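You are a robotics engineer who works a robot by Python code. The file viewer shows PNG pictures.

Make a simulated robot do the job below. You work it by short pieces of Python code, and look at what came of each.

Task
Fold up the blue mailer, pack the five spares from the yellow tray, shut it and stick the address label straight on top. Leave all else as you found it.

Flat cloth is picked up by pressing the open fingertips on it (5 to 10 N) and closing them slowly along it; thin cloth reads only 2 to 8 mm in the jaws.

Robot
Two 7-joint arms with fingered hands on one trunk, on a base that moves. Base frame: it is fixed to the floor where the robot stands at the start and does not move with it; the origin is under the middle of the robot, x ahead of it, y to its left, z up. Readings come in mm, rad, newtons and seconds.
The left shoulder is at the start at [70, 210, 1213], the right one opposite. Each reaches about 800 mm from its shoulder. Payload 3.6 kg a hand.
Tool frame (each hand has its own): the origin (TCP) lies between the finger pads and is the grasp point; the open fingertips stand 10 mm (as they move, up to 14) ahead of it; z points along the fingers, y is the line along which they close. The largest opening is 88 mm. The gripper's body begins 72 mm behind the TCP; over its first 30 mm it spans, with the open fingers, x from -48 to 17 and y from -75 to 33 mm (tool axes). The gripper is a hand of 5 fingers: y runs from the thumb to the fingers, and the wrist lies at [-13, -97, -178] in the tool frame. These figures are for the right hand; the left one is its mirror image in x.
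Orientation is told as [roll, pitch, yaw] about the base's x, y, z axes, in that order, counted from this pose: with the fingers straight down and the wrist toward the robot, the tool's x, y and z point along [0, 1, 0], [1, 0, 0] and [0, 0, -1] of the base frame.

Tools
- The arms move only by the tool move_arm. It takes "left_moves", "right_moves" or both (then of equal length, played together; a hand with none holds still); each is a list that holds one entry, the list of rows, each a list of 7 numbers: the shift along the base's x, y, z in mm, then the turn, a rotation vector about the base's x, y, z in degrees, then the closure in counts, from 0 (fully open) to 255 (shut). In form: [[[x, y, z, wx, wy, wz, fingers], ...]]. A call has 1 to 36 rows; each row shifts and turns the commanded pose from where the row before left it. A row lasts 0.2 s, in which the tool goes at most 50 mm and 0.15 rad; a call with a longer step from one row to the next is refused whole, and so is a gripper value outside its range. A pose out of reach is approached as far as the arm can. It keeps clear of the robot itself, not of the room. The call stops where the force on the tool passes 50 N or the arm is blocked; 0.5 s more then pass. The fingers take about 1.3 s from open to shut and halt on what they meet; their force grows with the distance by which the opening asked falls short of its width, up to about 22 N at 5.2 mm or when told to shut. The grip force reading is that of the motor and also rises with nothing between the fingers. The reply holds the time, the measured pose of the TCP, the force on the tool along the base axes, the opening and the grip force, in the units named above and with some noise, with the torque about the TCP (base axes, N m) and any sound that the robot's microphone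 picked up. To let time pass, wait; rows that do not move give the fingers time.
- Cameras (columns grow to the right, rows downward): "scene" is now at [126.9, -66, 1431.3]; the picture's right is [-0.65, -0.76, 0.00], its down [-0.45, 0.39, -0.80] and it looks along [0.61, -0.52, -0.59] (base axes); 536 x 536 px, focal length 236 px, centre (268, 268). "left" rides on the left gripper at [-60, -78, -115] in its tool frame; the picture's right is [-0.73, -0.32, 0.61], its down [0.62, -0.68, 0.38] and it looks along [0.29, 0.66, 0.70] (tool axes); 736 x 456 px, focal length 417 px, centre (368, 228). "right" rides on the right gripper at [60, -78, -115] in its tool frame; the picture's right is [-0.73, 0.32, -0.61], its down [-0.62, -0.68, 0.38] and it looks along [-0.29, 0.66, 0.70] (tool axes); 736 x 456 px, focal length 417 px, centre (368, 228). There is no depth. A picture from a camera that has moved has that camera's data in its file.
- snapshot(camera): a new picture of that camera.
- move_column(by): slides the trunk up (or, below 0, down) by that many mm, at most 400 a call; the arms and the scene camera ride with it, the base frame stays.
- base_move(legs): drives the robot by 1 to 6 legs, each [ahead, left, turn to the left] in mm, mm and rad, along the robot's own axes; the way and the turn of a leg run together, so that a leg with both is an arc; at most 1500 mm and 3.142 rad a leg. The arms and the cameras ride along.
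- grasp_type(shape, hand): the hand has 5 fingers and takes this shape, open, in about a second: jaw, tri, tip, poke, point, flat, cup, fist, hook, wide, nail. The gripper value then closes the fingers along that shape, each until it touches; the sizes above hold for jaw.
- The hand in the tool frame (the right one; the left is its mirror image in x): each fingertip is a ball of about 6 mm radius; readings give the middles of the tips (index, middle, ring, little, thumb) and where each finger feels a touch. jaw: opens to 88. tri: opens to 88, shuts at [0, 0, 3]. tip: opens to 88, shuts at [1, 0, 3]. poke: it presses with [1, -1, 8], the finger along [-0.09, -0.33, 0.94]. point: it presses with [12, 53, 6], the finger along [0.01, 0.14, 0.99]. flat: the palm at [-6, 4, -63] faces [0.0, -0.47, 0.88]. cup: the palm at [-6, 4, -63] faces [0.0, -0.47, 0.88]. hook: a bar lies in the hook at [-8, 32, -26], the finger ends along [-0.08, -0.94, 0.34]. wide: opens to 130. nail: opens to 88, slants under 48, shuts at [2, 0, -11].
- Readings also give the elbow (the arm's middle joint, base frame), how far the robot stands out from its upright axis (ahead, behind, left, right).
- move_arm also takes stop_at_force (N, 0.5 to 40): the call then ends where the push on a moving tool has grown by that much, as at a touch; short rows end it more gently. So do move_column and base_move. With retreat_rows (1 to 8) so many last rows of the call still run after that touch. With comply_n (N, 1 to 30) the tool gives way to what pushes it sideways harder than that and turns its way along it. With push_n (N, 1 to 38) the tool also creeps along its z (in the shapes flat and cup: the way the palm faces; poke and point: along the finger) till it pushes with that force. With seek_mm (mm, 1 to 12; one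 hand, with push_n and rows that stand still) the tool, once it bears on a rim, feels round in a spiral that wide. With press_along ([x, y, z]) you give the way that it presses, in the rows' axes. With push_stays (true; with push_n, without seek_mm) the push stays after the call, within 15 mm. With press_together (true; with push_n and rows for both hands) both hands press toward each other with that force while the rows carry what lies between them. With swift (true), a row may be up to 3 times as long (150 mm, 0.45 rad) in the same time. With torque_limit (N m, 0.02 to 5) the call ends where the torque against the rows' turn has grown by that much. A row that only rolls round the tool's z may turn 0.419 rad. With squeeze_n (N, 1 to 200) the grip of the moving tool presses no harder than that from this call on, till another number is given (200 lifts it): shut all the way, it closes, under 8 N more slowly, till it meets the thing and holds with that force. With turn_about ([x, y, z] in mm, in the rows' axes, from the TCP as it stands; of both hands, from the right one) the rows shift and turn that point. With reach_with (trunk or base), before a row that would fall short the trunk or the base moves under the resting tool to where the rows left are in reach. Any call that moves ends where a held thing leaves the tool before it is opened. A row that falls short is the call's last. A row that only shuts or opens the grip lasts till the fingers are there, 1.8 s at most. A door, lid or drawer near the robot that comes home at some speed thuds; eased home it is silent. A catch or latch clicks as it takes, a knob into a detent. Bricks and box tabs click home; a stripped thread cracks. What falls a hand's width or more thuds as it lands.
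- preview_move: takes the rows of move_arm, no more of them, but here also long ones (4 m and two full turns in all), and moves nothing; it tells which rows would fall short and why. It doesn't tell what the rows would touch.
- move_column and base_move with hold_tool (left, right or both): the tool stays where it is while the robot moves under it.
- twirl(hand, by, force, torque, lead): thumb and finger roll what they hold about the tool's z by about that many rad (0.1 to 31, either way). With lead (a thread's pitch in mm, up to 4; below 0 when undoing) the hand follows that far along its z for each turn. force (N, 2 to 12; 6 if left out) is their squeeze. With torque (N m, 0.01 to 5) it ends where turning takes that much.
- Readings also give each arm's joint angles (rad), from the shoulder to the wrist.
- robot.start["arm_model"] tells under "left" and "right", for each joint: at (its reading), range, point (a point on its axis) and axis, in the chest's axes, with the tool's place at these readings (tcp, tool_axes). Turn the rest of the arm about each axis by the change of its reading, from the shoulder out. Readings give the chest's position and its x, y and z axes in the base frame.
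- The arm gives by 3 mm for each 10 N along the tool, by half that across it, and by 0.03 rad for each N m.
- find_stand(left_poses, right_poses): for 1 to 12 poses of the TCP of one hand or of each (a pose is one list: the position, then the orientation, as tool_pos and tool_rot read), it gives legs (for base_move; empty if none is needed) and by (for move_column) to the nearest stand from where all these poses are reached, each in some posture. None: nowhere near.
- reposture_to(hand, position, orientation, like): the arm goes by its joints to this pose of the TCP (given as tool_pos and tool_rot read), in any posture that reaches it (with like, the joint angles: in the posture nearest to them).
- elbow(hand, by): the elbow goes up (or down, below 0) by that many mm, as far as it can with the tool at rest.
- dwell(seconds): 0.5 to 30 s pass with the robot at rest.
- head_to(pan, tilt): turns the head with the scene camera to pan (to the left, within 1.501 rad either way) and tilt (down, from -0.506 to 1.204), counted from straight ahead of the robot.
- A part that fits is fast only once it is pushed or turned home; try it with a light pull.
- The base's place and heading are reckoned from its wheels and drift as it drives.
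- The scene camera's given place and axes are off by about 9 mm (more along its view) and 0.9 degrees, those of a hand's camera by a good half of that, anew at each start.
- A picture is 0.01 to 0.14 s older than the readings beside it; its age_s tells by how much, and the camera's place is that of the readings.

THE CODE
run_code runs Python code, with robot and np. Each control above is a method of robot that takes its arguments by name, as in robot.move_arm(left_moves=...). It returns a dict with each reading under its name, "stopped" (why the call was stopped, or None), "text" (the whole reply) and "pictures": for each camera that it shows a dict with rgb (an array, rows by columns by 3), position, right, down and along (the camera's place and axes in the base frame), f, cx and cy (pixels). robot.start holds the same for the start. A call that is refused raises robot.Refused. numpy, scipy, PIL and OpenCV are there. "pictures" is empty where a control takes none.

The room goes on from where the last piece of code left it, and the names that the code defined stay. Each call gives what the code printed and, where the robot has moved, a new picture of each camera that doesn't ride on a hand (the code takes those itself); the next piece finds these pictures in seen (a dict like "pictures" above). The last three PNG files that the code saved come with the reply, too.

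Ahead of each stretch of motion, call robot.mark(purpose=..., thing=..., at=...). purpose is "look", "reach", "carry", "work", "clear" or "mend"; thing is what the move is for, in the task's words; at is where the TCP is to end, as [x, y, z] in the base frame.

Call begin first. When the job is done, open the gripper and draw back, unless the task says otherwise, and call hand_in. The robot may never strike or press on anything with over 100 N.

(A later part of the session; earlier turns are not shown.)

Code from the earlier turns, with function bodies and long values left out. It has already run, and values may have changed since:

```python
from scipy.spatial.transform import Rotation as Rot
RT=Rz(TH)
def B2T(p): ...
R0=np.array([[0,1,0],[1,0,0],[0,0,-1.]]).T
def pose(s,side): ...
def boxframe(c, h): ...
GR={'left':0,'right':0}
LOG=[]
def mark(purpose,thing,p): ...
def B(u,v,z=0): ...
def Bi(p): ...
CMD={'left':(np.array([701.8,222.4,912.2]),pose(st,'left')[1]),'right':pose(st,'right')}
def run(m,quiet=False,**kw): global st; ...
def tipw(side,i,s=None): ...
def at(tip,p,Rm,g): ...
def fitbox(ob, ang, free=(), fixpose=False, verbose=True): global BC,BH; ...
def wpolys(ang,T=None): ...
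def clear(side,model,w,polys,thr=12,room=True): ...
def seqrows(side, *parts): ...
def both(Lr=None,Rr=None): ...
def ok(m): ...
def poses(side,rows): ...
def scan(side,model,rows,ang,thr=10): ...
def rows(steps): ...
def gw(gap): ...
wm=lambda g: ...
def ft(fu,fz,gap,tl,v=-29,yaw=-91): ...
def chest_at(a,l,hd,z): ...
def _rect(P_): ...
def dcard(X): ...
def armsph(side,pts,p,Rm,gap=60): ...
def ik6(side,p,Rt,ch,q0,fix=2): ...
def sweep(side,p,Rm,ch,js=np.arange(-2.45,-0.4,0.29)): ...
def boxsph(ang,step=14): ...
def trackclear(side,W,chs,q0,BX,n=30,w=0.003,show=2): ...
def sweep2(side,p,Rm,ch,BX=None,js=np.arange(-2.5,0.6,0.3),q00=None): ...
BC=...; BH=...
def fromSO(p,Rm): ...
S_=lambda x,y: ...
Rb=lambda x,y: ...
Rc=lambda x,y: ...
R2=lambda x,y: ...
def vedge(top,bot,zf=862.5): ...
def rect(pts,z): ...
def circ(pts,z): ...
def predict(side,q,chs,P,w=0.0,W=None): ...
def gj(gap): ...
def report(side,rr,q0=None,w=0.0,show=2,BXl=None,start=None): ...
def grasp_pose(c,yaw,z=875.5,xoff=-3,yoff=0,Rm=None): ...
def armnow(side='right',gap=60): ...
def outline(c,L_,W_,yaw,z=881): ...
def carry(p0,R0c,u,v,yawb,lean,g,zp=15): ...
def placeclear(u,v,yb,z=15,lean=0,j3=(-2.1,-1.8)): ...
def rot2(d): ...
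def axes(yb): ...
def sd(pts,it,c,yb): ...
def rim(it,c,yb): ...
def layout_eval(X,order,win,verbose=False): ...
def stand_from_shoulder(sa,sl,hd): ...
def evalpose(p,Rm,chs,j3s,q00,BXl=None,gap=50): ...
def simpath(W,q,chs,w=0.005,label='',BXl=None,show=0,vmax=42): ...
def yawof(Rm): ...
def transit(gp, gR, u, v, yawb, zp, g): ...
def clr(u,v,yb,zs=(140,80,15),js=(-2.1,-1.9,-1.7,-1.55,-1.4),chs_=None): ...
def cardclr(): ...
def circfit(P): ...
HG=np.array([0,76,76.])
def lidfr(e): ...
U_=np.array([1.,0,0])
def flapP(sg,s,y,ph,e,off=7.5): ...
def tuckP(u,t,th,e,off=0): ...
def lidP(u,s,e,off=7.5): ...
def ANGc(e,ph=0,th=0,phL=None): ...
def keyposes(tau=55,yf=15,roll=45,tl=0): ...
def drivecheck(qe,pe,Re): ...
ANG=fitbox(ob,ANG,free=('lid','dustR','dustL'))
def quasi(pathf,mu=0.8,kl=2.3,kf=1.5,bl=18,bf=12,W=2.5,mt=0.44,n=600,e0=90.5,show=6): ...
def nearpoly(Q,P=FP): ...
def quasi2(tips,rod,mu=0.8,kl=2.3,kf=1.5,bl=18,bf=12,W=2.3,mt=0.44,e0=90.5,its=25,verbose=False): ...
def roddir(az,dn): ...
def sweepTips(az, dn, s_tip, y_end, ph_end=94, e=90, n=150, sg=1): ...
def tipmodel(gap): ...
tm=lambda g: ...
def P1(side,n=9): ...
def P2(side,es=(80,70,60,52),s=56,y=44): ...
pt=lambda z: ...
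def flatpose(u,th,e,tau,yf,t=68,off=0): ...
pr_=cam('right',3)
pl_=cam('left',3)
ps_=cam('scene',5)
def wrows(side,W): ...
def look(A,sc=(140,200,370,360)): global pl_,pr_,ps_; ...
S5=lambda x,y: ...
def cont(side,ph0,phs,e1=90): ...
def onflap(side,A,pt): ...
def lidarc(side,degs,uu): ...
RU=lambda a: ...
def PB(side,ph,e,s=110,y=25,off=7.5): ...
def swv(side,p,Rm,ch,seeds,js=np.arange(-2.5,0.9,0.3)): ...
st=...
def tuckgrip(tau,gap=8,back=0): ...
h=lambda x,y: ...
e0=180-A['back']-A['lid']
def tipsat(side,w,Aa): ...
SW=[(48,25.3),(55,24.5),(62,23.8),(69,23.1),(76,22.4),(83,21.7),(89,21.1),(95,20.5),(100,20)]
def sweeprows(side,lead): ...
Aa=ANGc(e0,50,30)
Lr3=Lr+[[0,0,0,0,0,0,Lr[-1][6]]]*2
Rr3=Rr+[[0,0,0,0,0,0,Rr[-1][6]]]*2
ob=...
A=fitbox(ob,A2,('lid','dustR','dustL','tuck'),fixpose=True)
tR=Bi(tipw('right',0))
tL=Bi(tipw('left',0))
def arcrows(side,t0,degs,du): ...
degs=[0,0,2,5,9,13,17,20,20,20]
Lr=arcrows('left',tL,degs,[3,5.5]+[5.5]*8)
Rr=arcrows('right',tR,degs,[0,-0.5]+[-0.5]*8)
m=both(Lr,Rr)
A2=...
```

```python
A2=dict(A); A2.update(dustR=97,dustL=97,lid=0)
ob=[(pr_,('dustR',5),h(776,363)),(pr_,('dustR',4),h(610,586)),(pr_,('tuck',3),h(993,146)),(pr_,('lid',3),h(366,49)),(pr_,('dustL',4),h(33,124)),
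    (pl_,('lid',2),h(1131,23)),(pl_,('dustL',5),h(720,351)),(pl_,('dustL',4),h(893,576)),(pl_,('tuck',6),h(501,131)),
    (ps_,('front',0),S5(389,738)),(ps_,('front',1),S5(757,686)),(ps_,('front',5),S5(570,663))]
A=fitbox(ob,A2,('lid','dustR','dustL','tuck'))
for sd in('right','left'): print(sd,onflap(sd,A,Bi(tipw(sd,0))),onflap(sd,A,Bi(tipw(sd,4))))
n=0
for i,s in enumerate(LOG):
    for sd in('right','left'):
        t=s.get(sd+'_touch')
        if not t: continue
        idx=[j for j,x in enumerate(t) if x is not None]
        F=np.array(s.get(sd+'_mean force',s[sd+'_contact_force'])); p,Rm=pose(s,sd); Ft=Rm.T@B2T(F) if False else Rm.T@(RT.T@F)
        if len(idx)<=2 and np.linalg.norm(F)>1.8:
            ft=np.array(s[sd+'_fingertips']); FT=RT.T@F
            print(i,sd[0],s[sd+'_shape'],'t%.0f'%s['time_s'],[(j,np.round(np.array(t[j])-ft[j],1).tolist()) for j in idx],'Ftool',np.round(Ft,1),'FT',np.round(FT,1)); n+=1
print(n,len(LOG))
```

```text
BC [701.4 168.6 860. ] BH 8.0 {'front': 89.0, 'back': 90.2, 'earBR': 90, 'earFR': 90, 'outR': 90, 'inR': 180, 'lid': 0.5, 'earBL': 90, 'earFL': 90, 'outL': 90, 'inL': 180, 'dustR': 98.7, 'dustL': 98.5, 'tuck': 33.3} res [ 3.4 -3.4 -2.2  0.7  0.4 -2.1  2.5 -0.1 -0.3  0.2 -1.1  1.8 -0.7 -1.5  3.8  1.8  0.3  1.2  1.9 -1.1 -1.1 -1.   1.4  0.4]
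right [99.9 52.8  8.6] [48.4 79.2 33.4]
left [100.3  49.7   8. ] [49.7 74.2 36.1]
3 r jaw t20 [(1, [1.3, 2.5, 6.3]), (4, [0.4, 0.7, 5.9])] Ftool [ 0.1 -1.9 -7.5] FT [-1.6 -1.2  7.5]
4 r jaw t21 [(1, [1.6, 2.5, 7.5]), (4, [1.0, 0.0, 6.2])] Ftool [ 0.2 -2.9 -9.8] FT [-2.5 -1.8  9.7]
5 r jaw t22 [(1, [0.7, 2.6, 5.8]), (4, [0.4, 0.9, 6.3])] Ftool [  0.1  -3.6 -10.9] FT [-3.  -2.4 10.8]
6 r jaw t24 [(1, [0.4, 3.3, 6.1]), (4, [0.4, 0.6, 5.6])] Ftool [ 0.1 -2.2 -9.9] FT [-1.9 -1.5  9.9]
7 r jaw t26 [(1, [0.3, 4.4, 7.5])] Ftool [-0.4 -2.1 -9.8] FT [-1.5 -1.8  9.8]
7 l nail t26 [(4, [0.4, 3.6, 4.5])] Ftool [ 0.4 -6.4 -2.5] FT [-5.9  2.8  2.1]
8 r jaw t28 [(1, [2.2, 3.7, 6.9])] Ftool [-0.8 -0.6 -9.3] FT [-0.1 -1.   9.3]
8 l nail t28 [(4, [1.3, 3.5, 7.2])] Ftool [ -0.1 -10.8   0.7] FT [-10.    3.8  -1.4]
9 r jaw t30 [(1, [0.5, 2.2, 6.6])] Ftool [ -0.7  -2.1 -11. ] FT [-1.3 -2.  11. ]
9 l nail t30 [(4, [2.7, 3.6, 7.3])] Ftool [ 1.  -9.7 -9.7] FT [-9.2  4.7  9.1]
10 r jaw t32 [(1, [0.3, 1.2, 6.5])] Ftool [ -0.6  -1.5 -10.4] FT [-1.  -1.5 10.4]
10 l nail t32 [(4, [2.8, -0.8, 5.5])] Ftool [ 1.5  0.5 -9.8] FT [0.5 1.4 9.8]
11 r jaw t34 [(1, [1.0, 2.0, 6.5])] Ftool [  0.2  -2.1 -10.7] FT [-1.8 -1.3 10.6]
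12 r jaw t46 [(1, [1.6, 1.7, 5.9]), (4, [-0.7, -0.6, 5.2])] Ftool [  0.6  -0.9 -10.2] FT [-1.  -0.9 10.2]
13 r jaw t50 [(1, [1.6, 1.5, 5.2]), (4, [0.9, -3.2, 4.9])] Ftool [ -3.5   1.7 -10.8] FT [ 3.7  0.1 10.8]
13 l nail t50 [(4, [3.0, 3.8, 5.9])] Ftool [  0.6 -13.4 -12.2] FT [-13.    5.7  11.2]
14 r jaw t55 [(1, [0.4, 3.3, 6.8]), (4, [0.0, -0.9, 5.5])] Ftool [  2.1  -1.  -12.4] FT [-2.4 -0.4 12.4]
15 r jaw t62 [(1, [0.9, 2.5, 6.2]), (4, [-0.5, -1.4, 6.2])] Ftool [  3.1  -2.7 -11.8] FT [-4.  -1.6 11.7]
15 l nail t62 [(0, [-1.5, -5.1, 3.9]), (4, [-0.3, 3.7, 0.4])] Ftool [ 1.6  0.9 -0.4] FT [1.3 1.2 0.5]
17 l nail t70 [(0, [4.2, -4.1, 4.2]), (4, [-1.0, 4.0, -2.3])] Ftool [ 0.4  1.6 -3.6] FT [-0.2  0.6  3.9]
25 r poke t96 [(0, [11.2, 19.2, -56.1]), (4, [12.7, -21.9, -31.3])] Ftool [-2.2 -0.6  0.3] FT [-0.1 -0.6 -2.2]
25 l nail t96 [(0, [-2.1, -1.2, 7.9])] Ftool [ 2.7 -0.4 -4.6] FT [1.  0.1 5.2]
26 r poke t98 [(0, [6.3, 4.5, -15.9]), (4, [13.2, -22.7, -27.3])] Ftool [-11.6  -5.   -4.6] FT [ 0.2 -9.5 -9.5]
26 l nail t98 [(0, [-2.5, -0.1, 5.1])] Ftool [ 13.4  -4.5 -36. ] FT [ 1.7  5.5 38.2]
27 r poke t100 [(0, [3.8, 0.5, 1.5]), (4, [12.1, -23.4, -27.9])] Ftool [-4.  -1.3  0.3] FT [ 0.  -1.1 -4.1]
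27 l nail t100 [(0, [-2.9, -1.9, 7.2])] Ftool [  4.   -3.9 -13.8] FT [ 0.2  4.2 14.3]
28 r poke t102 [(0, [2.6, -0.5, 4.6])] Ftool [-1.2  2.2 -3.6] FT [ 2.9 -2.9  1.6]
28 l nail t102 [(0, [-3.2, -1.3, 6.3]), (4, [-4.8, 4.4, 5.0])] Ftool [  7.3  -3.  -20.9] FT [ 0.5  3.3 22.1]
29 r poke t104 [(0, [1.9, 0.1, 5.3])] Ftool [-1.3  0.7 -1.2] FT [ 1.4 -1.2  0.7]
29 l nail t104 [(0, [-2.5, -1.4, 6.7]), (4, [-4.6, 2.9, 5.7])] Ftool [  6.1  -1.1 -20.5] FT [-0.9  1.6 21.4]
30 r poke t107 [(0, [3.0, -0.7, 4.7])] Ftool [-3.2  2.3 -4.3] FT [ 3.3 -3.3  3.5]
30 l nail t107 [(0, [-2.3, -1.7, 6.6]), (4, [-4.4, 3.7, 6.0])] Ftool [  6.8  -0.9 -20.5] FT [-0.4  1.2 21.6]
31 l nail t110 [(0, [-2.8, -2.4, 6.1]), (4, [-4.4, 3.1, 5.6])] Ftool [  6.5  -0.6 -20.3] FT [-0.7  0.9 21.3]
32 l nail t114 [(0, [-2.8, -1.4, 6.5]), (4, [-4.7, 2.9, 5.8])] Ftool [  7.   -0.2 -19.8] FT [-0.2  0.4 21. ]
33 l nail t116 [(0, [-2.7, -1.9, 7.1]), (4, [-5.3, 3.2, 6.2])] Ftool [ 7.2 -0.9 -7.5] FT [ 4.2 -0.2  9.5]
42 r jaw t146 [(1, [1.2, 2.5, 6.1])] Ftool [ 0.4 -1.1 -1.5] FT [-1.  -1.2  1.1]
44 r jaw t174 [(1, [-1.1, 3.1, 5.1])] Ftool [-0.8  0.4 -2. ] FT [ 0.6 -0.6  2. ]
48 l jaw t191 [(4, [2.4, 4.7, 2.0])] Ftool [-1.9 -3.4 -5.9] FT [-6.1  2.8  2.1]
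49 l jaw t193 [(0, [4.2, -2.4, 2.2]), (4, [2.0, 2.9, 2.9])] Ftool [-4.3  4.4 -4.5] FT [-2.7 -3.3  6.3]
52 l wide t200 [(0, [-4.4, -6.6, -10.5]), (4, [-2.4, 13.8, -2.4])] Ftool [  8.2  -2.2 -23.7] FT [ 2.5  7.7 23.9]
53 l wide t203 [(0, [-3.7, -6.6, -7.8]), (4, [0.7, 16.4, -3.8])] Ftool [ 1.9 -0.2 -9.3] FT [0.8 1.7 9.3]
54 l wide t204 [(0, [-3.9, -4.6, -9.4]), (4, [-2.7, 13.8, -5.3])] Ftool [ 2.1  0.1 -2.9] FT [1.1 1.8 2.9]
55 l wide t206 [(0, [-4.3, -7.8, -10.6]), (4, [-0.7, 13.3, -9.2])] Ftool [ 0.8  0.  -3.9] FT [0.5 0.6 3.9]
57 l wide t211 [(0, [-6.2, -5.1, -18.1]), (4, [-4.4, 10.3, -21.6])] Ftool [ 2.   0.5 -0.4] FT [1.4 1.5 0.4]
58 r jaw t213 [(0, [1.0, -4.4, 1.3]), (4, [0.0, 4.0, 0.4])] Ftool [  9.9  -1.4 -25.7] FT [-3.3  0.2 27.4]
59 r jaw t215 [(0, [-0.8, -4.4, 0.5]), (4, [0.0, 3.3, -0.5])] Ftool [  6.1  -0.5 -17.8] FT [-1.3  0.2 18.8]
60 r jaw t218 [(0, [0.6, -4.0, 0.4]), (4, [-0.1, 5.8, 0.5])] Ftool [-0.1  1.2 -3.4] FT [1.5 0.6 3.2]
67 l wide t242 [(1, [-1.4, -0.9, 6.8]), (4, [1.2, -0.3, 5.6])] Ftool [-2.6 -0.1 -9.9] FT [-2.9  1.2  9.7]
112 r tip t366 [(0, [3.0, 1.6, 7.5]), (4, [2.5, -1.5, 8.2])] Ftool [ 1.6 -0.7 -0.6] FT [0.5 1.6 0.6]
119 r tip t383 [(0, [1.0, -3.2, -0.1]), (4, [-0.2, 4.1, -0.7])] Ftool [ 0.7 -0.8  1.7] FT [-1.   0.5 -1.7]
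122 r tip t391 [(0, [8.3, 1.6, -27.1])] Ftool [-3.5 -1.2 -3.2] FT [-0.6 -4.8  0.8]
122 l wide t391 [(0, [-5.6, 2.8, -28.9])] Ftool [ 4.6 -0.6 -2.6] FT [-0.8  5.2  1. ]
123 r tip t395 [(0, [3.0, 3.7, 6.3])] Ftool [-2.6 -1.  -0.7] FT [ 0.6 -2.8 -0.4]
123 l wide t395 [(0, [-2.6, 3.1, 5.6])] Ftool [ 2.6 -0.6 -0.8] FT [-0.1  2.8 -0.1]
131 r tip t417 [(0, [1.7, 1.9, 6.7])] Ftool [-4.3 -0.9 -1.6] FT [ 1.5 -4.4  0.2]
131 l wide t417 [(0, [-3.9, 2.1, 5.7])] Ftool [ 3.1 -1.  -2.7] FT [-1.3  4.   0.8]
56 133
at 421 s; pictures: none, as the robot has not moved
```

```python
def RG(side,pitch=0,yin=None):
    sg=1 if side=='right' else -1; c,M=boxframe(BC,BH)
    yin=(0.28 if sg>0 else 0.20) if yin is None else yin
    y=np.array([-sg*yin,0.85,0.45]); y/=np.linalg.norm(y)
    z=np.array([-sg*0.45,0.29,-0.845]); z-=y*(z@y); z/=np.linalg.norm(z)
    a=np.radians(pitch); Rp=np.array([[1,0,0],[0,np.cos(a),-np.sin(a)],[0,np.sin(a),np.cos(a)]])
    return M@Rp@np.column_stack([np.cross(y,z),y,z])
def IDX(side,gap): return np.array([-0.3,gap/2+4.8,2.7]) if side=='right' else np.array([-5.2,gap/2+6.7,3.1])
def THB(side,gap): return np.array([0.2,-gap/2-6.8,3.0]) if side=='right' else np.array([-0.3,-gap/2-6.7,2.6])
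GG=lambda side,gap: gj(gap) if side=='right' else gw(gap)
def PT(side,ph,e,s,y,gap,off=7.0,pitch=0):
    sg=1 if side=='right' else -1
    return at(THB(side,gap),B(*flapP(sg,s,y,ph,e,off)),RG(side,pitch),GG(side,gap))
def onlid(pt,e):
    d,n=lidfr(e); r=pt-HG; return np.array([r[0],r@d,-r@n])
for side,md in(('right',tm),('left',wm)):
    for ph,y,gap in [(42,39,54),(52,38,54),(65,37,52),(80,36,50),(92,35,46),(100,35,38)]:
        w=PT(side,ph,92.8,100,y,gap); Aa=ANGc(92.8,max(52,ph),32)
        print(side[0],ph,'idx',np.round(onlid(Bi(w[0]+w[1]@IDX(side,gap)),92.8),1),clear(side,md(w[2]),w,wpolys(Aa),9)[:7])
    print(np.round(Rot.from_matrix(RG(side)@R0.T).as_euler('xyz',degrees=True),1))
```

```text
r 42 idx [125.4 132.3  33.4] [(8, 'th', 'dustR'), (8, 'thIP', 'dustR')]
r 52 idx [120.6 132.3  28.6] [(1, 'thIP', 'dustR'), (2, 'th', 'dustR')]
r 65 idx [114.3 131.3  22.1] [(2, 'th', 'dustR'), (5, 'thIP', 'dustR')]
r 80 idx [106.  130.3  16.7] [(2, 'th', 'dustR'), (8, 'dip1', 'lid'), (8, 'thIP', 'dustR'), (9, 'dip1', 'tuck')]
r 92 idx [ 99.7 128.3  12.5] [(1, 'th', 'dustR'), (4, 'dip1', 'lid'), (4, 'dip1', 'tuck'), (6, 'c2b', 'dustR'), (6, 'dip1', 'dustR'), (8, 'c2b', 'lid'), (8, 'tip1', 'lid')]
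r 100 idx [ 97.  124.4   5.4] [(-3, 'dip1', 'lid'), (0, 'dip1', 'tuck'), (0, 'tip1', 'lid'), (1, 'th', 'dustR'), (2, 'pip1', 'tuck'), (3, 'c2', 'lid'), (3, 'dip1', 'dustR')]
[ 19.7 -26.7  26.3]
l 42 idx [-125.   134.8   34.1] [(7, 'thIP', 'dustL'), (8, 'th', 'dustL')]
l 52 idx [-120.2  134.8   29.4] [(1, 'thIP', 'dustL'), (2, 'th', 'dustL')]
l 65 idx [-113.7  133.8   22.7] [(2, 'th', 'dustL'), (4, 'thIP', 'dustL')]
l 80 idx [-105.3  132.8   17.4] [(2, 'th', 'dustL'), (8, 'dip1', 'lid'), (8, 'thIP', 'dustL')]
l 92 idx [-98.7 130.8  13. ] [(1, 'th', 'dustL'), (3, 'dip1', 'lid'), (4, 'dip1', 'tuck'), (5, 'dip1', 'dustL'), (7, 'tip1', 'lid')]
l 100 idx [-95.4 126.8   5.8] [(-3, 'dip1', 'lid'), (-1, 'dip1', 'tuck'), (-1, 'tip1', 'lid'), (1, 'dip1', 'dustL'), (1, 'th', 'dustL'), (4, 'dip2', 'dustL'), (4, 'dip2', 'lid')]
[-21.8 -27.3  -5.2]
at 421 s; pictures: none, as the robot has not moved
```

```python
from scipy.spatial.transform import Slerp
e0=92.8; P0=-10; S0=104
def slerp(Ra,Rb,t): return Slerp([0,1],Rot.from_matrix([Ra,Rb]))(t).as_matrix()
def regrip(side):
    sg=1 if side=='right' else -1; Ra=CMD[side][1]; Rb=RG(side,P0); W=[]; AN=[]
    # index backs out along the flap's arc
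    for ph,y,s,off,t,e in [(88,51,100,7.5,0,90),(72,50,100,7.5,0.0,92),(54,48,101,9,0.1,e0),(38,48,104,14,0.28,e0)]:
        W.append(at(IDX(side,50),B(*flapP(sg,s,y,ph,e,off)),slerp(Ra,Rb,t),GG(side,50))); AN.append((e,max(ph,52)))
    th0=Bi(W[-1][0]+W[-1][1]@THB(side,50)); th1=flapP(sg,S0,39,40,e0,9)
    for k,t in zip((0.3,0.62,0.87,1),(0.47,0.66,0.85,1)):
        p=th0+(th1-th0)*k+np.array([sg*5,4,0])*np.sin(np.pi*k); g=50+4*k
        W.append(at(THB(side,g),B(*p),slerp(Ra,Rb,t),GG(side,g))); AN.append((e0,52))
    for ph,y,gap in [(50,38.5,54),(60,38,54),(70,37,54),(80,36,52),(89,35.5,49),(96,35,44),(100,35,39)]:
        W.append(PT(side,ph,e0,S0,y,gap,pitch=P0)); AN.append((e0,max(52,ph-3)))
    return W,AN
WW={}
for side,md in(('right',tm),('left',wm)):
    W,AN=regrip(side); WW[side]=W
    for i,(w,(e,ph)) in enumerate(zip(W,AN)):
        g=88*(1-w[2]/255) if side=='right' else 130*(1-w[2]/255)
        print(side[0],i,'idx',np.round(Bi(w[0]+w[1]@IDX(side,g))),'th',np.round(Bi(w[0]+w[1]@THB(side,g))),clear(side,md(w[2]),w,wpolys(ANGc(e,ph,32)),7)[:6])
Lr=wrows('left',WW['left']); Rr=wrows('right',WW['right'])
print(np.round(np.linalg.norm(np.array(Rr)[:,3:6],axis=1),1),np.round(np.linalg.norm(np.array(Lr)[:,3:6],axis=1),1),np.round(np.linalg.norm(np.array(Rr)[:,:3],axis=1),1))
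ok(both(Lr,Rr)); report('right',Rr,show=4); report('left',Lr,show=4)
```

```text
r 0 idx [119.  25. 176.] th [138.  -4. 125.] [(1, 'tip1', 'dustR'), (4, 'dip1', 'dustR')]
r 1 idx [132.  34. 178.] th [152.   5. 127.] [(1, 'dip1', 'dustR'), (1, 'tip1', 'dustR')]
r 2 idx [145.  47. 179.] th [164.  15. 130.] [(0, 'dip1', 'dustR'), (3, 'tip1', 'dustR')]
r 3 idx [156.  63. 181.] th [175.  24. 137.] []
r 4 idx [151.  84. 189.] th [170.  39. 150.] []
r 5 idx [143. 104. 197.] th [161.  52. 164.] []
r 6 idx [133. 116. 201.] th [151.  59. 175.] []
r 7 idx [127. 123. 200.] th [145.  63. 181.] []
r 8 idx [122. 116. 201.] th [140.  56. 181.] [(3, 'th', 'dustR'), (4, 'thIP', 'dustR')]
r 9 idx [117. 112. 201.] th [135.  52. 181.] [(0, 'th', 'dustR'), (2, 'thIP', 'dustR')]
r 10 idx [111. 109. 201.] th [129.  49. 181.] [(0, 'th', 'dustR'), (4, 'thIP', 'dustR')]
r 11 idx [105. 105. 200.] th [123.  47. 182.] [(0, 'th', 'dustR'), (6, 'thIP', 'dustR')]
r 12 idx [101. 101. 200.] th [117.  46. 182.] [(0, 'th', 'dustR')]
r 13 idx [ 98.  97. 198.] th [113.  46. 182.] [(0, 'th', 'dustR'), (4, 'c2b', 'dustR'), (4, 'c2b', 'lid')]
r 14 idx [ 97.  92. 197.] th [110.  45. 182.] [(-1, 'th', 'dustR'), (2, 'c2b', 'dustR'), (3, 'c2b', 'lid'), (5, 'dip1', 'lid'), (5, 'tip1', 'lid')]
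l 0 idx [-119.   25.  176.] th [-143.   -3.  124.] [(2, 'tip1', 'dustL'), (7, 'dip1', 'dustL')]
l 1 idx [-132.   34.  178.] th [-156.    6.  126.] [(2, 'tip1', 'dustL'), (4, 'dip1', 'dustL')]
l 2 idx [-145.   47.  179.] th [-169.   15.  129.] [(2, 'dip1', 'dustL'), (3, 'tip1', 'dustL')]
l 3 idx [-156.   63.  181.] th [-178.   24.  135.] []
l 4 idx [-151.   85.  190.] th [-172.   39.  149.] []
l 5 idx [-142.  104.  198.] th [-162.   52.  164.] []
l 6 idx [-132.  117.  203.] th [-151.   59.  175.] []
l 7 idx [-127.  124.  203.] th [-145.   63.  181.] []
l 8 idx [-121.  117.  203.] th [-140.   56.  181.] [(3, 'th', 'dustL'), (4, 'thIP', 'dustL')]
l 9 idx [-116.  113.  203.] th [-135.   52.  181.] [(0, 'th', 'dustL'), (2, 'thIP', 'dustL')]
l 10 idx [-111.  110.  203.] th [-129.   49.  181.] [(0, 'th', 'dustL'), (4, 'thIP', 'dustL')]
l 11 idx [-105.  106.  203.] th [-123.   47.  182.] [(0, 'th', 'dustL'), (6, 'thIP', 'dustL')]
l 12 idx [-100.  102.  202.] th [-117.   46.  182.] [(0, 'th', 'dustL')]
l 13 idx [-97.  98. 200.] th [-113.   46.  182.] [(0, 'th', 'dustL')]
l 14 idx [-95.  93. 199.] th [-110.   45.  182.] [(-1, 'th', 'dustL'), (4, 'dip1', 'lid'), (4, 'tip1', 'lid'), (6, 'dip1', 'dustL'), (7, 'dip1', 'tuck')]
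[0.  0.  4.2 7.5 8.  8.  8.  6.3 0.  0.  0.  0.  0.  0.  0. ] [0.  0.  4.2 7.6 8.  8.  8.  6.3 0.  0.  0.  0.  0.  0.  0. ] [ 8.6 16.1 17.3 17.  22.1 21.7 16.3  8.2  8.8  6.7  6.5  6.4  5.7  4.4  3.1]
15 rows: every row is in reach
3 [ 766.   10. 1022.] [ 0.4  0.5 -0.6  1.2 -0.8  0.4  1.5] e0 m0.88 elb [ 362. -208. 1156.] card 136(12) lid-arm 102 hand 12(1) wall 378
7 [ 813.   46. 1053.] [ 1.2  0.5 -1.7  1.  -0.8  0.3  2.6] e0 m0.42 elb [ 482. -207. 1295.] card 134(12) lid-arm 76 hand 11(13) wall 315
11 [ 793.   65. 1054.] [ 1.3  0.5 -1.8  1.2 -0.8  0.1  2.7] e0 m0.28 elb [ 486. -212. 1312.] card 160(12) lid-arm 67 hand 0(13) wall 335
14 [ 784.   75. 1052.] [ 1.3  0.5 -1.9  1.2 -0.8  0.1  2.8] e0 m0.24 elb [ 489. -211. 1319.] card 172(12) lid-arm 63 hand 6(1) wall 347
min card, box-arm, box-hand, wall [132.  64.  -4. 315.]
3 [ 720.  344. 1020.] [ 0.1  0.6 -0.3  1.5 -1.   0.2  1.7] e0 m0.96 elb [ 267.  491. 1136.] card 510(13) lid-arm 104 hand 16(1) wall 435
7 [ 775.  320. 1053.] [ 1.2  0.9 -1.8  1.5  0.  -0.2  1.9] e0 m0.75 elb [ 428.  551. 1320.] card 483(13) lid-arm 75 hand 13(13) wall 373
11 [ 761.  296. 1054.] [ 1.2  0.9 -1.8  1.5  0.  -0.3  1.9] e0 m0.76 elb [ 428.  550. 1317.] card 460(13) lid-arm 66 hand 0(13) wall 387
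14 [ 755.  284. 1052.] [ 1.2  0.8 -1.8  1.6  0.  -0.3  1.9] e0 m0.77 elb [ 429.  547. 1313.] card 450(13) lid-arm 63 hand 2(1) wall 395
min card, box-arm, box-hand, wall [450.  63.  -5. 373.]
at 421 s; pictures: scene
```

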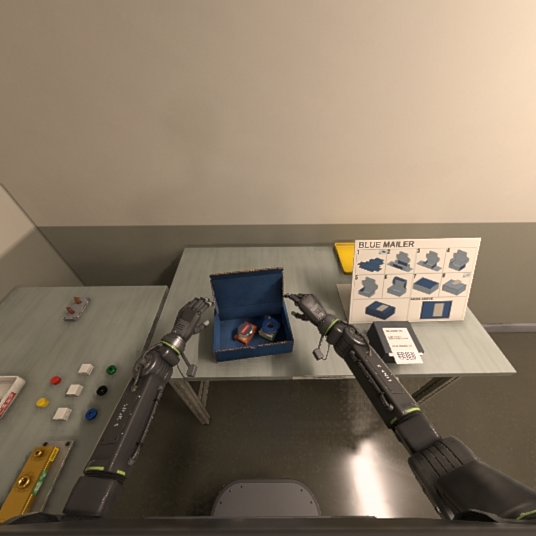

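```python
def RG(side,pitch=0,yin=None):
    sg=1 if side=='right' else -1; c,M=boxframe(BC,BH)
    yin=(0.25 if sg>0 else 0.18) if yin is None else yin
    y=np.array([-sg*yin,0.85,0.45]); y/=np.linalg.norm(y)
    z=np.array([-sg*0.50,0.29,-0.815]); z-=y*(z@y); z/=np.linalg.norm(z)
    a=np.radians(pitch); Rp=np.array([[1,0,0],[0,np.cos(a),-np.sin(a)],[0,np.sin(a),np.cos(a)]])
    return M@Rp@np.column_stack([np.cross(y,z),y,z])
bad=False
for side,md in(('right',tm),('left',wm)):
    W,AN=regrip(side); WW[side]=W
    for i,(w,(e,ph)) in enumerate(zip(W,AN)):
        g=88*(1-w[2]/255) if side=='right' else 130*(1-w[2]/255)
        if i in(3,4,5,6,7,13,14): print(side[0],i,'idx',np.round(Bi(w[0]+w[1]@IDX(side,g))),'th',np.round(Bi(w[0]+w[1]@THB(side,g))),clear(side,md(w[2]),w,wpolys(ANGc(e,ph,32)),7)[:6])
Lr=wrows('left',WW['left']); Rr=wrows('right',WW['right'])
mx=max(np.linalg.norm(np.array(Rr)[:,3:6],axis=1).max(),np.linalg.norm(np.array(Lr)[:,3:6],axis=1).max()); print(mx)
Lr+=[[0,0,0,0,0,0,Lr[-1][6]]]*2; Rr+=[[0,0,0,0,0,0,Rr[-1][6]]]*2
m=both(Lr,Rr)
if mx<8.59 and ok(m):
    mark('mend','dust flaps and lid of the blue mailer',WW['right'][-1][0])
    run(m)
    for sd in('right','left'): print(sd,np.round(Bi(tipw(sd,0)),1),np.round(Bi(tipw(sd,4)),1),np.round(B2T(st[sd+'_mean force']),1))
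    A2=dict(A); A2.update(dustR=97,dustL=97,lid=-3,tuck=32)
    look(A2,(140,215,370,375))
```

```text
r 3 idx [156.  63. 181.] th [174.  23. 137.] []
r 4 idx [152.  85. 189.] th [170.  38. 150.] []
r 5 idx [144. 104. 197.] th [161.  52. 164.] []
r 6 idx [134. 117. 201.] th [151.  59. 175.] []
r 7 idx [129. 123. 200.] th [145.  63. 181.] []
r 13 idx [ 99.  97. 198.] th [113.  46. 182.] [(0, 'th', 'dustR'), (6, 'c2b', 'dustR'), (6, 'c2b', 'lid')]
r 14 idx [ 98.  92. 197.] th [110.  45. 182.] [(0, 'th', 'dustR'), (4, 'c2b', 'dustR'), (5, 'c2b', 'lid'), (5, 'dip1', 'lid'), (5, 'tip1', 'lid'), (7, 'dip1', 'dustR')]
l 3 idx [-156.   63.  181.] th [-178.   24.  135.] []
l 4 idx [-152.   85.  190.] th [-172.   39.  149.] []
l 5 idx [-143.  104.  199.] th [-162.   52.  163.] []
l 6 idx [-134.  118.  203.] th [-151.   59.  175.] []
l 7 idx [-128.  125.  203.] th [-145.   63.  181.] []
l 13 idx [-98.  98. 201.] th [-113.   46.  182.] [(0, 'th', 'dustL')]
l 14 idx [-96.  93. 199.] th [-110.   45.  182.] [(-1, 'th', 'dustL'), (5, 'dip1', 'lid'), (5, 'tip1', 'lid'), (6, 'dip1', 'dustL')]
8.202586081228686
17 rows: every row is in reach
  cmd-meas left [-0.4 -0.2  0.4]
  cmd-meas right [-1.1 -0.6  0.6]
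t 424.8 stopped: None
  left [ 755.7  284.6 1051.2] yaw -3.2 tilt 17.6 roll -27.7 F [0.4 2.7 0.9] gap 41.2 gf 0.1 q [1.19, 0.86, -1.78, 1.57, -0.09, -0.27, 2.07]
  right [ 785.9   74.6 1051.3] yaw 23.6 tilt 17.1 roll 26.2 F [-0.2 -2.7 -0.2] gap 42.0 gf 0.1 q [1.26, 0.54, -1.82, 1.23, -0.85, 0.09, 2.76]
  > left_mean force: [0.56, 1.97, -0.03]
  > left_touch: [-, -, -, -, [-3.2, -28.5, 7.0]]
  > right_mean force: [-0.47, -2.32, 0.35]
  > right_touch: [-, -, -, -, [4.4, -27.5, 4.1]]
  > left joints allow a turn about the tool's z of: [1.745, -2.793]
  > right joints allow a turn about the tool's z of: [0.524, -0.873]
  > stops so far: 1, the hardest at 52 N
right [ 97.2  95.3 196.3] [110.3  44.5 180.2] [ 0.5 -2.3  0.4]
left [-96.2  93.2 198.6] [-111.6   43.6  179.3] [-0.3  2.  -0. ]
at 425 s; pictures: scene, r.png, l.png, s.png
```

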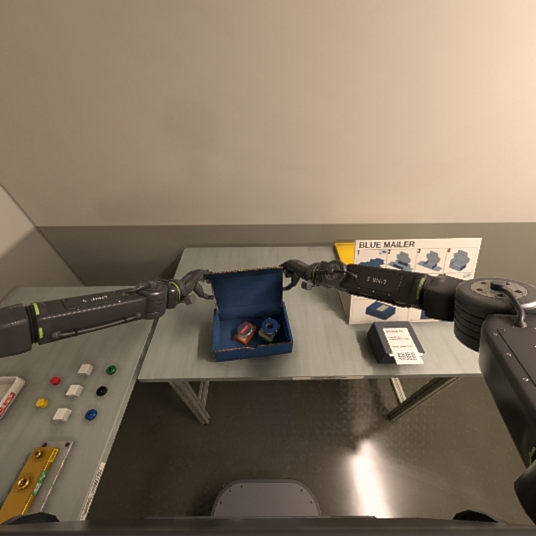

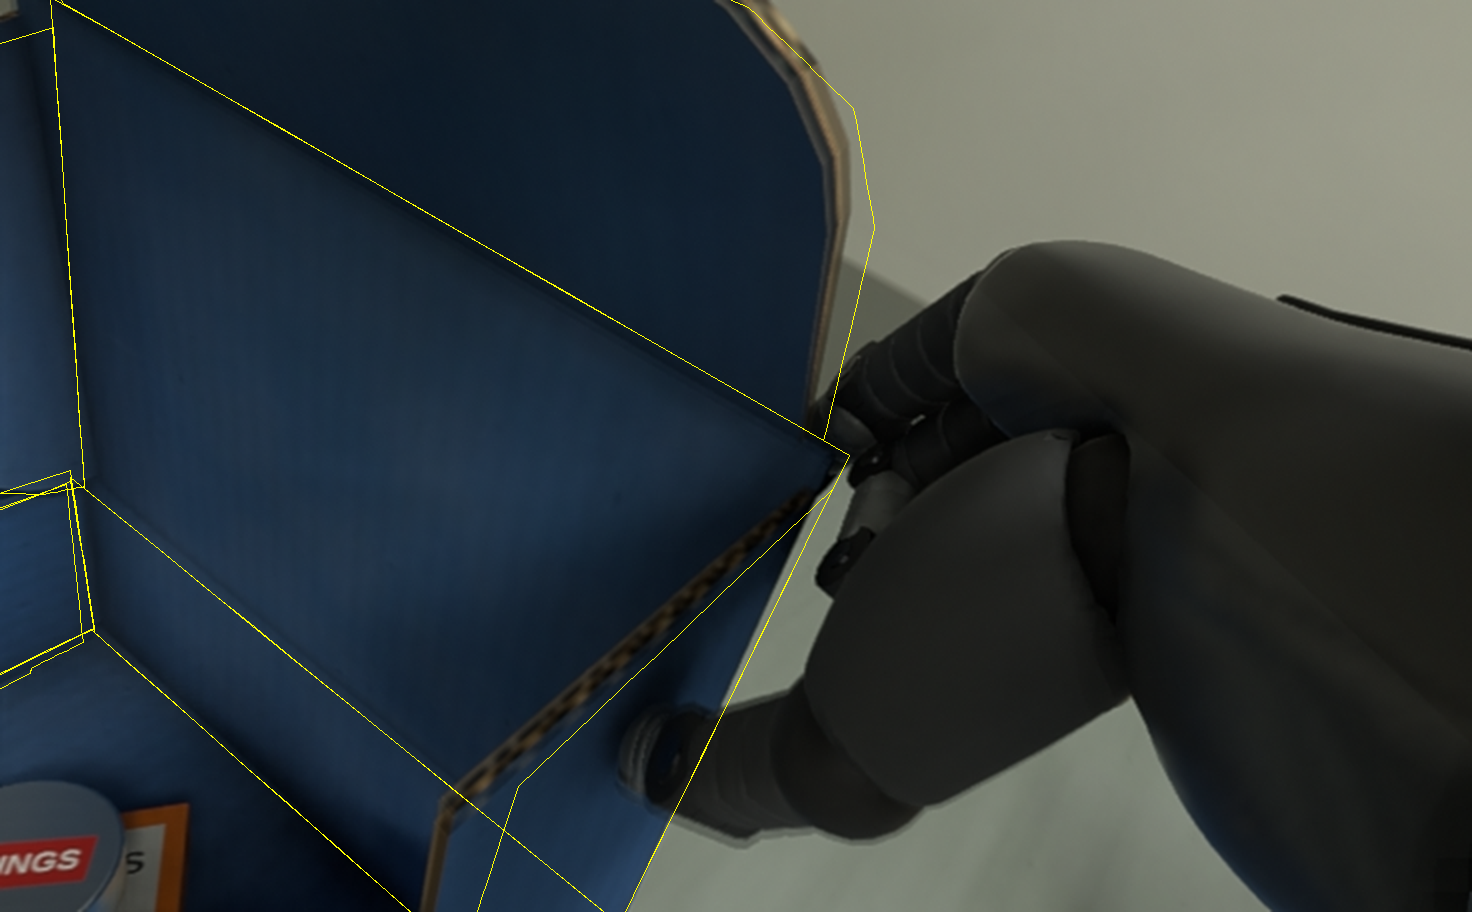

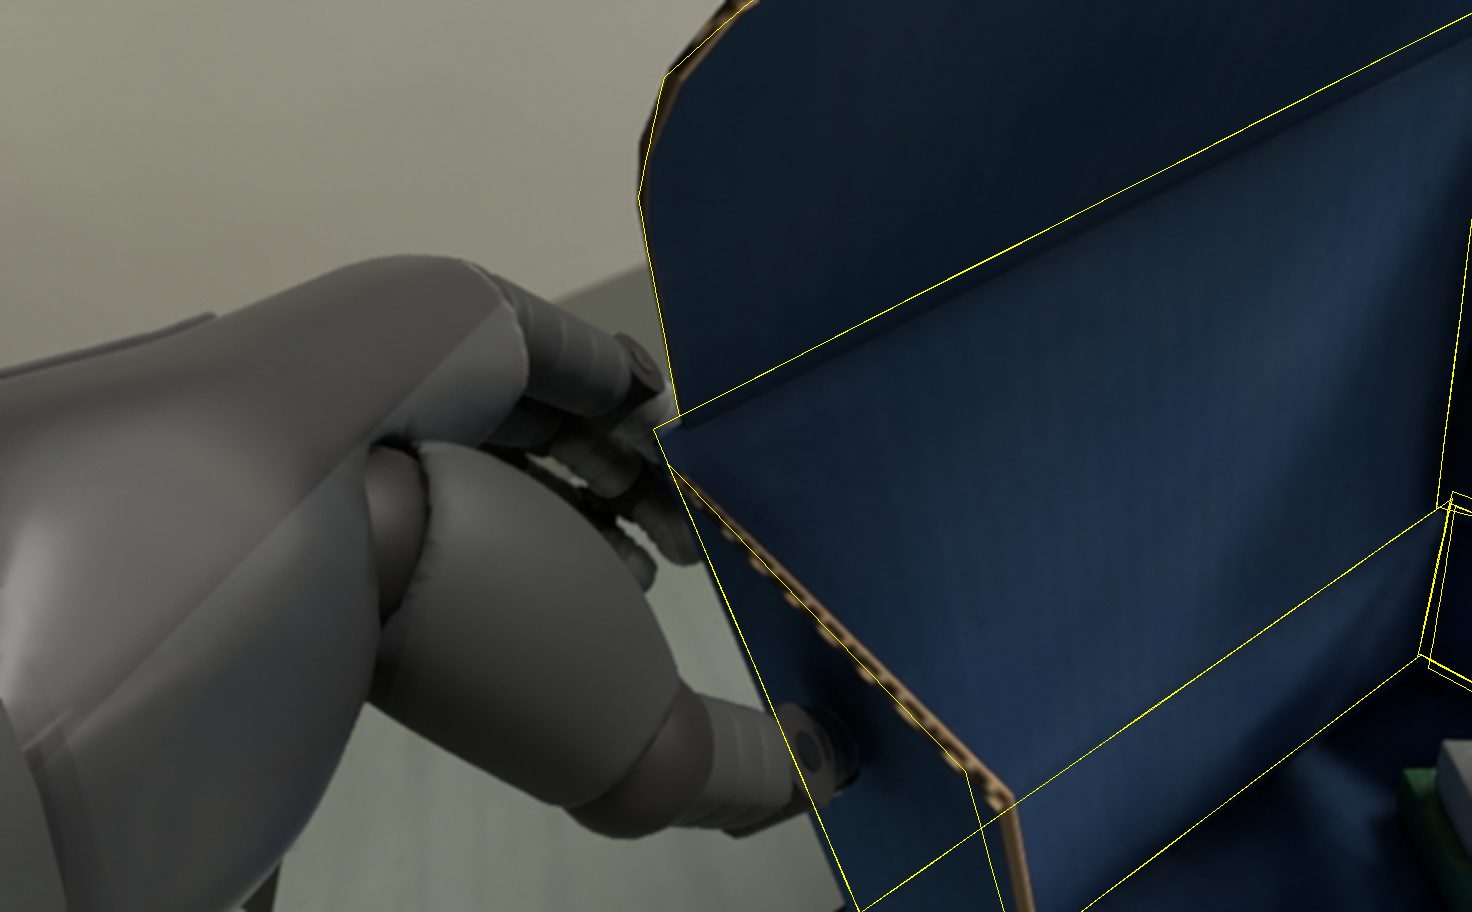

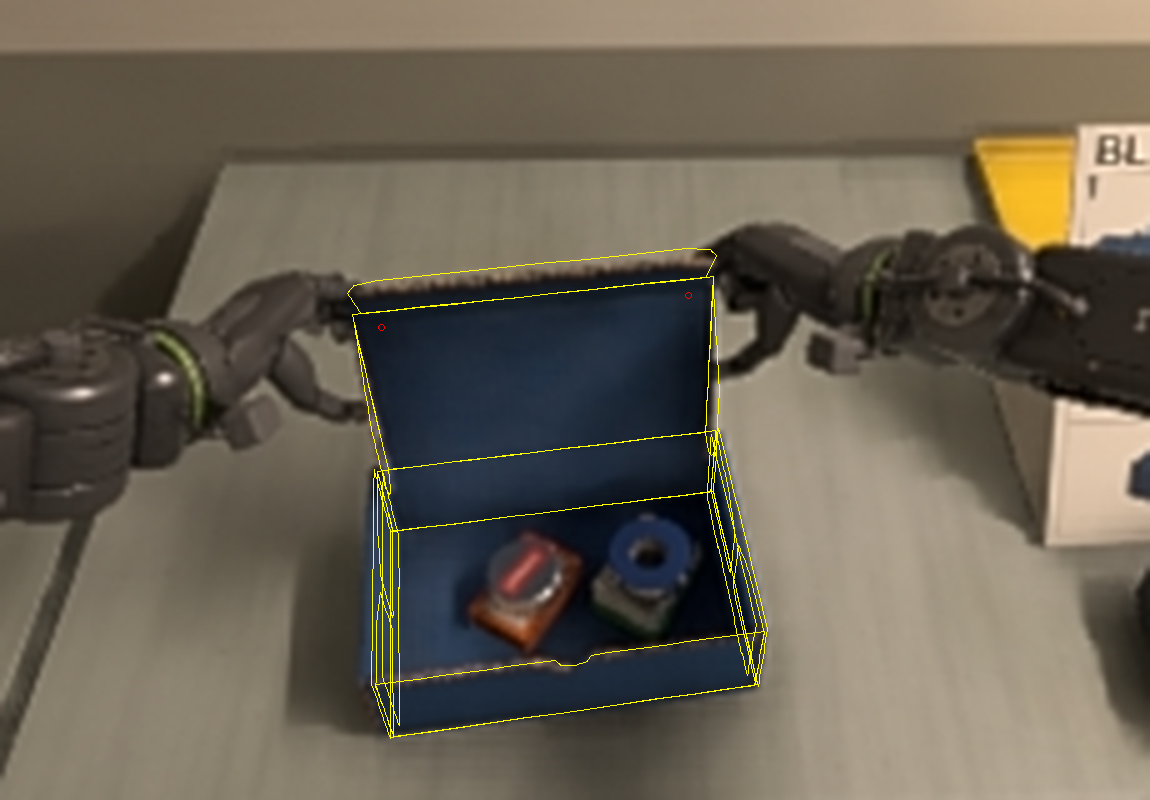

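```python
ob=[(pr_,('dustR',5),h(443,805)),(pr_,('tuck',2),h(838,215)),(pr_,('tuck',3),h(832,152)),(pr_,('lid',2),h(832,458)),(pr_,('dustL',6),h(18,18)),
    (pl_,('lid',3),h(654,429)),(pl_,('dustL',5),h(1003,803)),(pl_,('tuck',7),h(643,205)),(pl_,('tuck',6),h(673,76)),
    (ps_,('front',0),S5(386,737)),(ps_,('front',1),S5(754,685)),(ps_,('front',5),S5(566,665))]
Rg0={sd:CMD[sd][1].copy() for sd in('right','left')}
A=fitbox(ob,A2,('lid','dustR','dustL','tuck')); ANG.update(A)
e0=180-A['back']-A['lid']
for sd in('right','left'): print(sd,'idx',np.round(onlid(Bi(tipw(sd,0)),e0),1),'th',np.round(onflap(sd,A,Bi(tipw(sd,4))),1),np.round(Bi(tipw(sd,4)),1))
UT={sd:Bi(CMD[sd][0]+CMD[sd][1]@THB(sd,39))[0] for sd in('right','left')}; print(UT)
def PC(side,e,st_,gap,pitch,ut=None,off=6.0,Rm=None):
    # corner grip: index pad on the lid's back, thumb at s=st_ on the flap
    Rm=RU(pitch)@Rg0[side] if Rm is None else Rm; c,M=boxframe(BC,BH); d,n=lidfr(e)
    D=M.T@Rm@(IDX(side,gap)-THB(side,gap)); y=-off-D@n
    p=HG+(UT[side] if ut is None else ut)*U_+st_*d+y*n
    return at(THB(side,gap),B(*p),Rm,GG(side,gap))
for e,s_,g,pt in [(e0,103,32,0),(80,99,32,6),(68,96,32,13),(55,97,32,21),(40,100,32,30)]:
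    for sd,md in(('right',tm),('left',wm)):
        w=PC(sd,e,s_,g,pt); Aa=ANGc(e,100,32)
        print(e,sd[0],'idx',np.round(onlid(Bi(w[0]+w[1]@IDX(sd,g)),e),1),'th',np.round(onflap(sd,Aa,Bi(w[0]+w[1]@THB(sd,g))),1),clear(sd,md(w[2]),w,wpolys(Aa),8)[:6])
```

```text
BC [701.4 170.3 860. ] BH 7.6 {'front': 89.0, 'back': 90.2, 'earBR': 90, 'earFR': 90, 'outR': 90, 'inR': 180, 'lid': -0.1, 'earBL': 90, 'earFL': 90, 'outL': 90, 'inL': 180, 'dustR': 100.9, 'dustL': 100.0, 'tuck': 28.4} res [  1.   -0.7   3.5   6.9  -6.4 -26.2  -2.9   5.6   2.2   2.8   3.3   8.1   0.3   0.3   0.2  -0.2  -1.2   0.7   1.6  -0.6  -0.9   0.7   1.6   0.4]
right idx [ 98.1 120.3  20.1] th [104.2  29.7   7.9] [111.6  45.2 180.2]
left idx [-95.4 122.6  16.3] th [103.3  32.7   6.6] [-110.4   42.4  179.3]
{'right': np.float64(111.57604759610146), 'left': np.float64(-109.04777380399143)}
89.89999999999999 r idx [100.8 115.9   6. ] th [103.   33.3   8. ] [(1, 'tip1', 'lid'), (2, 'th', 'dustR'), (3, 'dip1', 'dustR'), (3, 'dip1', 'lid'), (6, 'c2b', 'dustR'), (6, 'c2b', 'lid')]
89.89999999999999 l idx [-96.7 118.4   6. ] th [103.   34.7   5.7] [(0, 'th', 'dustL'), (0, 'tip1', 'lid'), (1, 'dip1', 'lid'), (2, 'dip1', 'dustL'), (4, 'tip2', 'dustL'), (4, 'tip2', 'lid')]
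80 r idx [100.8 109.2   6. ] th [99.  34.1  8.1] [(1, 'tip1', 'lid'), (2, 'th', 'dustR'), (4, 'dip1', 'dustR'), (4, 'dip1', 'lid'), (6, 'c2b', 'dustR'), (6, 'c2b', 'lid')]
80 l idx [-96.7 111.5   6. ] th [99.  35.7  5.8] [(0, 'th', 'dustL'), (0, 'tip1', 'lid'), (2, 'dip1', 'lid'), (3, 'dip1', 'dustL'), (3, 'tip2', 'dustL'), (3, 'tip2', 'lid')]
68 r idx [100.8 102.6   6. ] th [96.  34.8  8.3] [(1, 'tip1', 'lid'), (3, 'th', 'dustR'), (5, 'dip1', 'lid'), (6, 'c2b', 'dustR'), (6, 'c2b', 'lid'), (6, 'dip1', 'dustR')]
68 l idx [-96.7 104.8   6. ] th [96.  36.6  6. ] [(0, 'th', 'dustL'), (0, 'tip1', 'lid'), (3, 'tip2', 'dustL'), (3, 'tip2', 'lid'), (4, 'dip1', 'lid'), (5, 'dip1', 'dustL')]
55 r idx [100.8  99.9   6. ] th [97.  35.2  8.3] [(1, 'tip1', 'lid'), (3, 'th', 'dustR'), (6, 'c2b', 'dustR'), (6, 'c2b', 'lid'), (6, 'tip1', 'dustR'), (7, 'dip1', 'dustR')]
55 l idx [-96.7 102.    6. ] th [97.  37.2  6.1] [(0, 'th', 'dustL'), (0, 'tip1', 'lid'), (2, 'tip2', 'dustL'), (2, 'tip2', 'lid'), (5, 'dip1', 'lid'), (6, 'dip1', 'dustL')]
40 r idx [100.8  98.5   6. ] th [100.   35.3   8.3] [(1, 'tip1', 'lid'), (3, 'th', 'dustR'), (6, 'c2b', 'dustR'), (6, 'c2b', 'lid'), (6, 'tip1', 'dustR')]
40 l idx [-96.7 100.5   6. ] th [100.   37.5   6.1] [(0, 'th', 'dustL'), (0, 'tip1', 'lid'), (1, 'tip2', 'dustL'), (1, 'tip2', 'lid'), (6, 'dip1', 'lid'), (7, 'dip1', 'dustL')]
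at 425 s; pictures: none, as the robot has not moved
```

```python
SEQ=[(91,103,35,0),(89.5,103,32,0),(86.5,101.5,32,2),(82.5,99.5,32,4.5),(78,98,32,7),(73,97,32,10),(68,96,32,13)]
WR=[PC('right',*x) for x in SEQ]; WL=[PC('left',*x) for x in SEQ]
Lr=wrows('left',WL); Rr=wrows('right',WR)
print(np.round(np.array(Rr),1)); 
Lr+=[[0,0,0,0,0,0,Lr[-1][6]]]*2; Rr+=[[0,0,0,0,0,0,Rr[-1][6]]]*2
m=both(Lr,Rr)
if ok(m):
    mark('work','lid of the blue mailer',WR[-1][0])
    run(m)
    for sd in('right','left'): print(sd,np.round(Bi(tipw(sd,0)),1),np.round(Bi(tipw(sd,4)),1),np.round(B2T(st[sd+'_mean force']),1))
    A2=dict(A); A2.update(lid=180-90.2-68)
    look(A2,(140,215,370,375))
```

```text
[[ -6.8   1.4  -2.6   0.    0.    0.  153.6]
 [ -1.7   0.1  -1.4   0.    0.    0.  162.3]
 [ -5.6   1.6  -2.8  -0.5  -1.9  -0.  162.3]
 [ -7.    2.   -4.2  -0.7  -2.4   0.  162.3]
 [ -7.5   2.1  -4.7  -0.7  -2.4  -0.  162.3]
 [ -7.8   2.2  -5.2  -0.8  -2.9  -0.  162.3]
 [ -7.2   2.   -5.8  -0.8  -2.9   0.  162.3]]
9 rows: every row is in reach
  cmd-meas left [-1.4 -1.9  0.2]
  cmd-meas right [-0.7  0.3  0.2]
t 427.9 stopped: None
  left [ 712.6  281.1 1024.3] yaw -4.2 tilt 30.3 roll -24.6 F [1.2 1.3 1.6] gap 28.9 gf 1.3 q [0.7, 0.9, -1.35, 1.68, -0.7, -0.39, 2.2]
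  right [ 740.9   66.9 1025.1] yaw 25.0 tilt 29.7 roll 22.4 F [-0.4 -1.6  1.9] gap 27.2 gf 1.0 q [0.9, 0.66, -1.47, 1.42, -1.11, -0.06, 2.57]
  > left_mean force: [1.25, 1.81, 1.41]
  > left_touch: [[-5.5, 15.8, 3.1], -, -, -, [-2.6, -17.6, 5.6]]
  > right_mean force: [-0.01, -2.62, 2.76]
  > right_touch: [[2.1, 13.5, 2.9], -, -, -, [3.2, -16.3, 5.0]]
  > left joints allow a turn about the tool's z of: [0.175, -2.094]
  > right joints allow a turn about the tool's z of: [3.316, 0.0]
  > stops so far: 1, the hardest at 52 N
right [100.7  42.  171.4] [112.4  11.6 154.9] [ 1.  -2.4  2.8]
left [-98.5  41.2 174.4] [-110.9   10.9  153.3] [0.4 2.2 1.4]
at 428 s; pictures: scene, r.png, l.png, s.png
```

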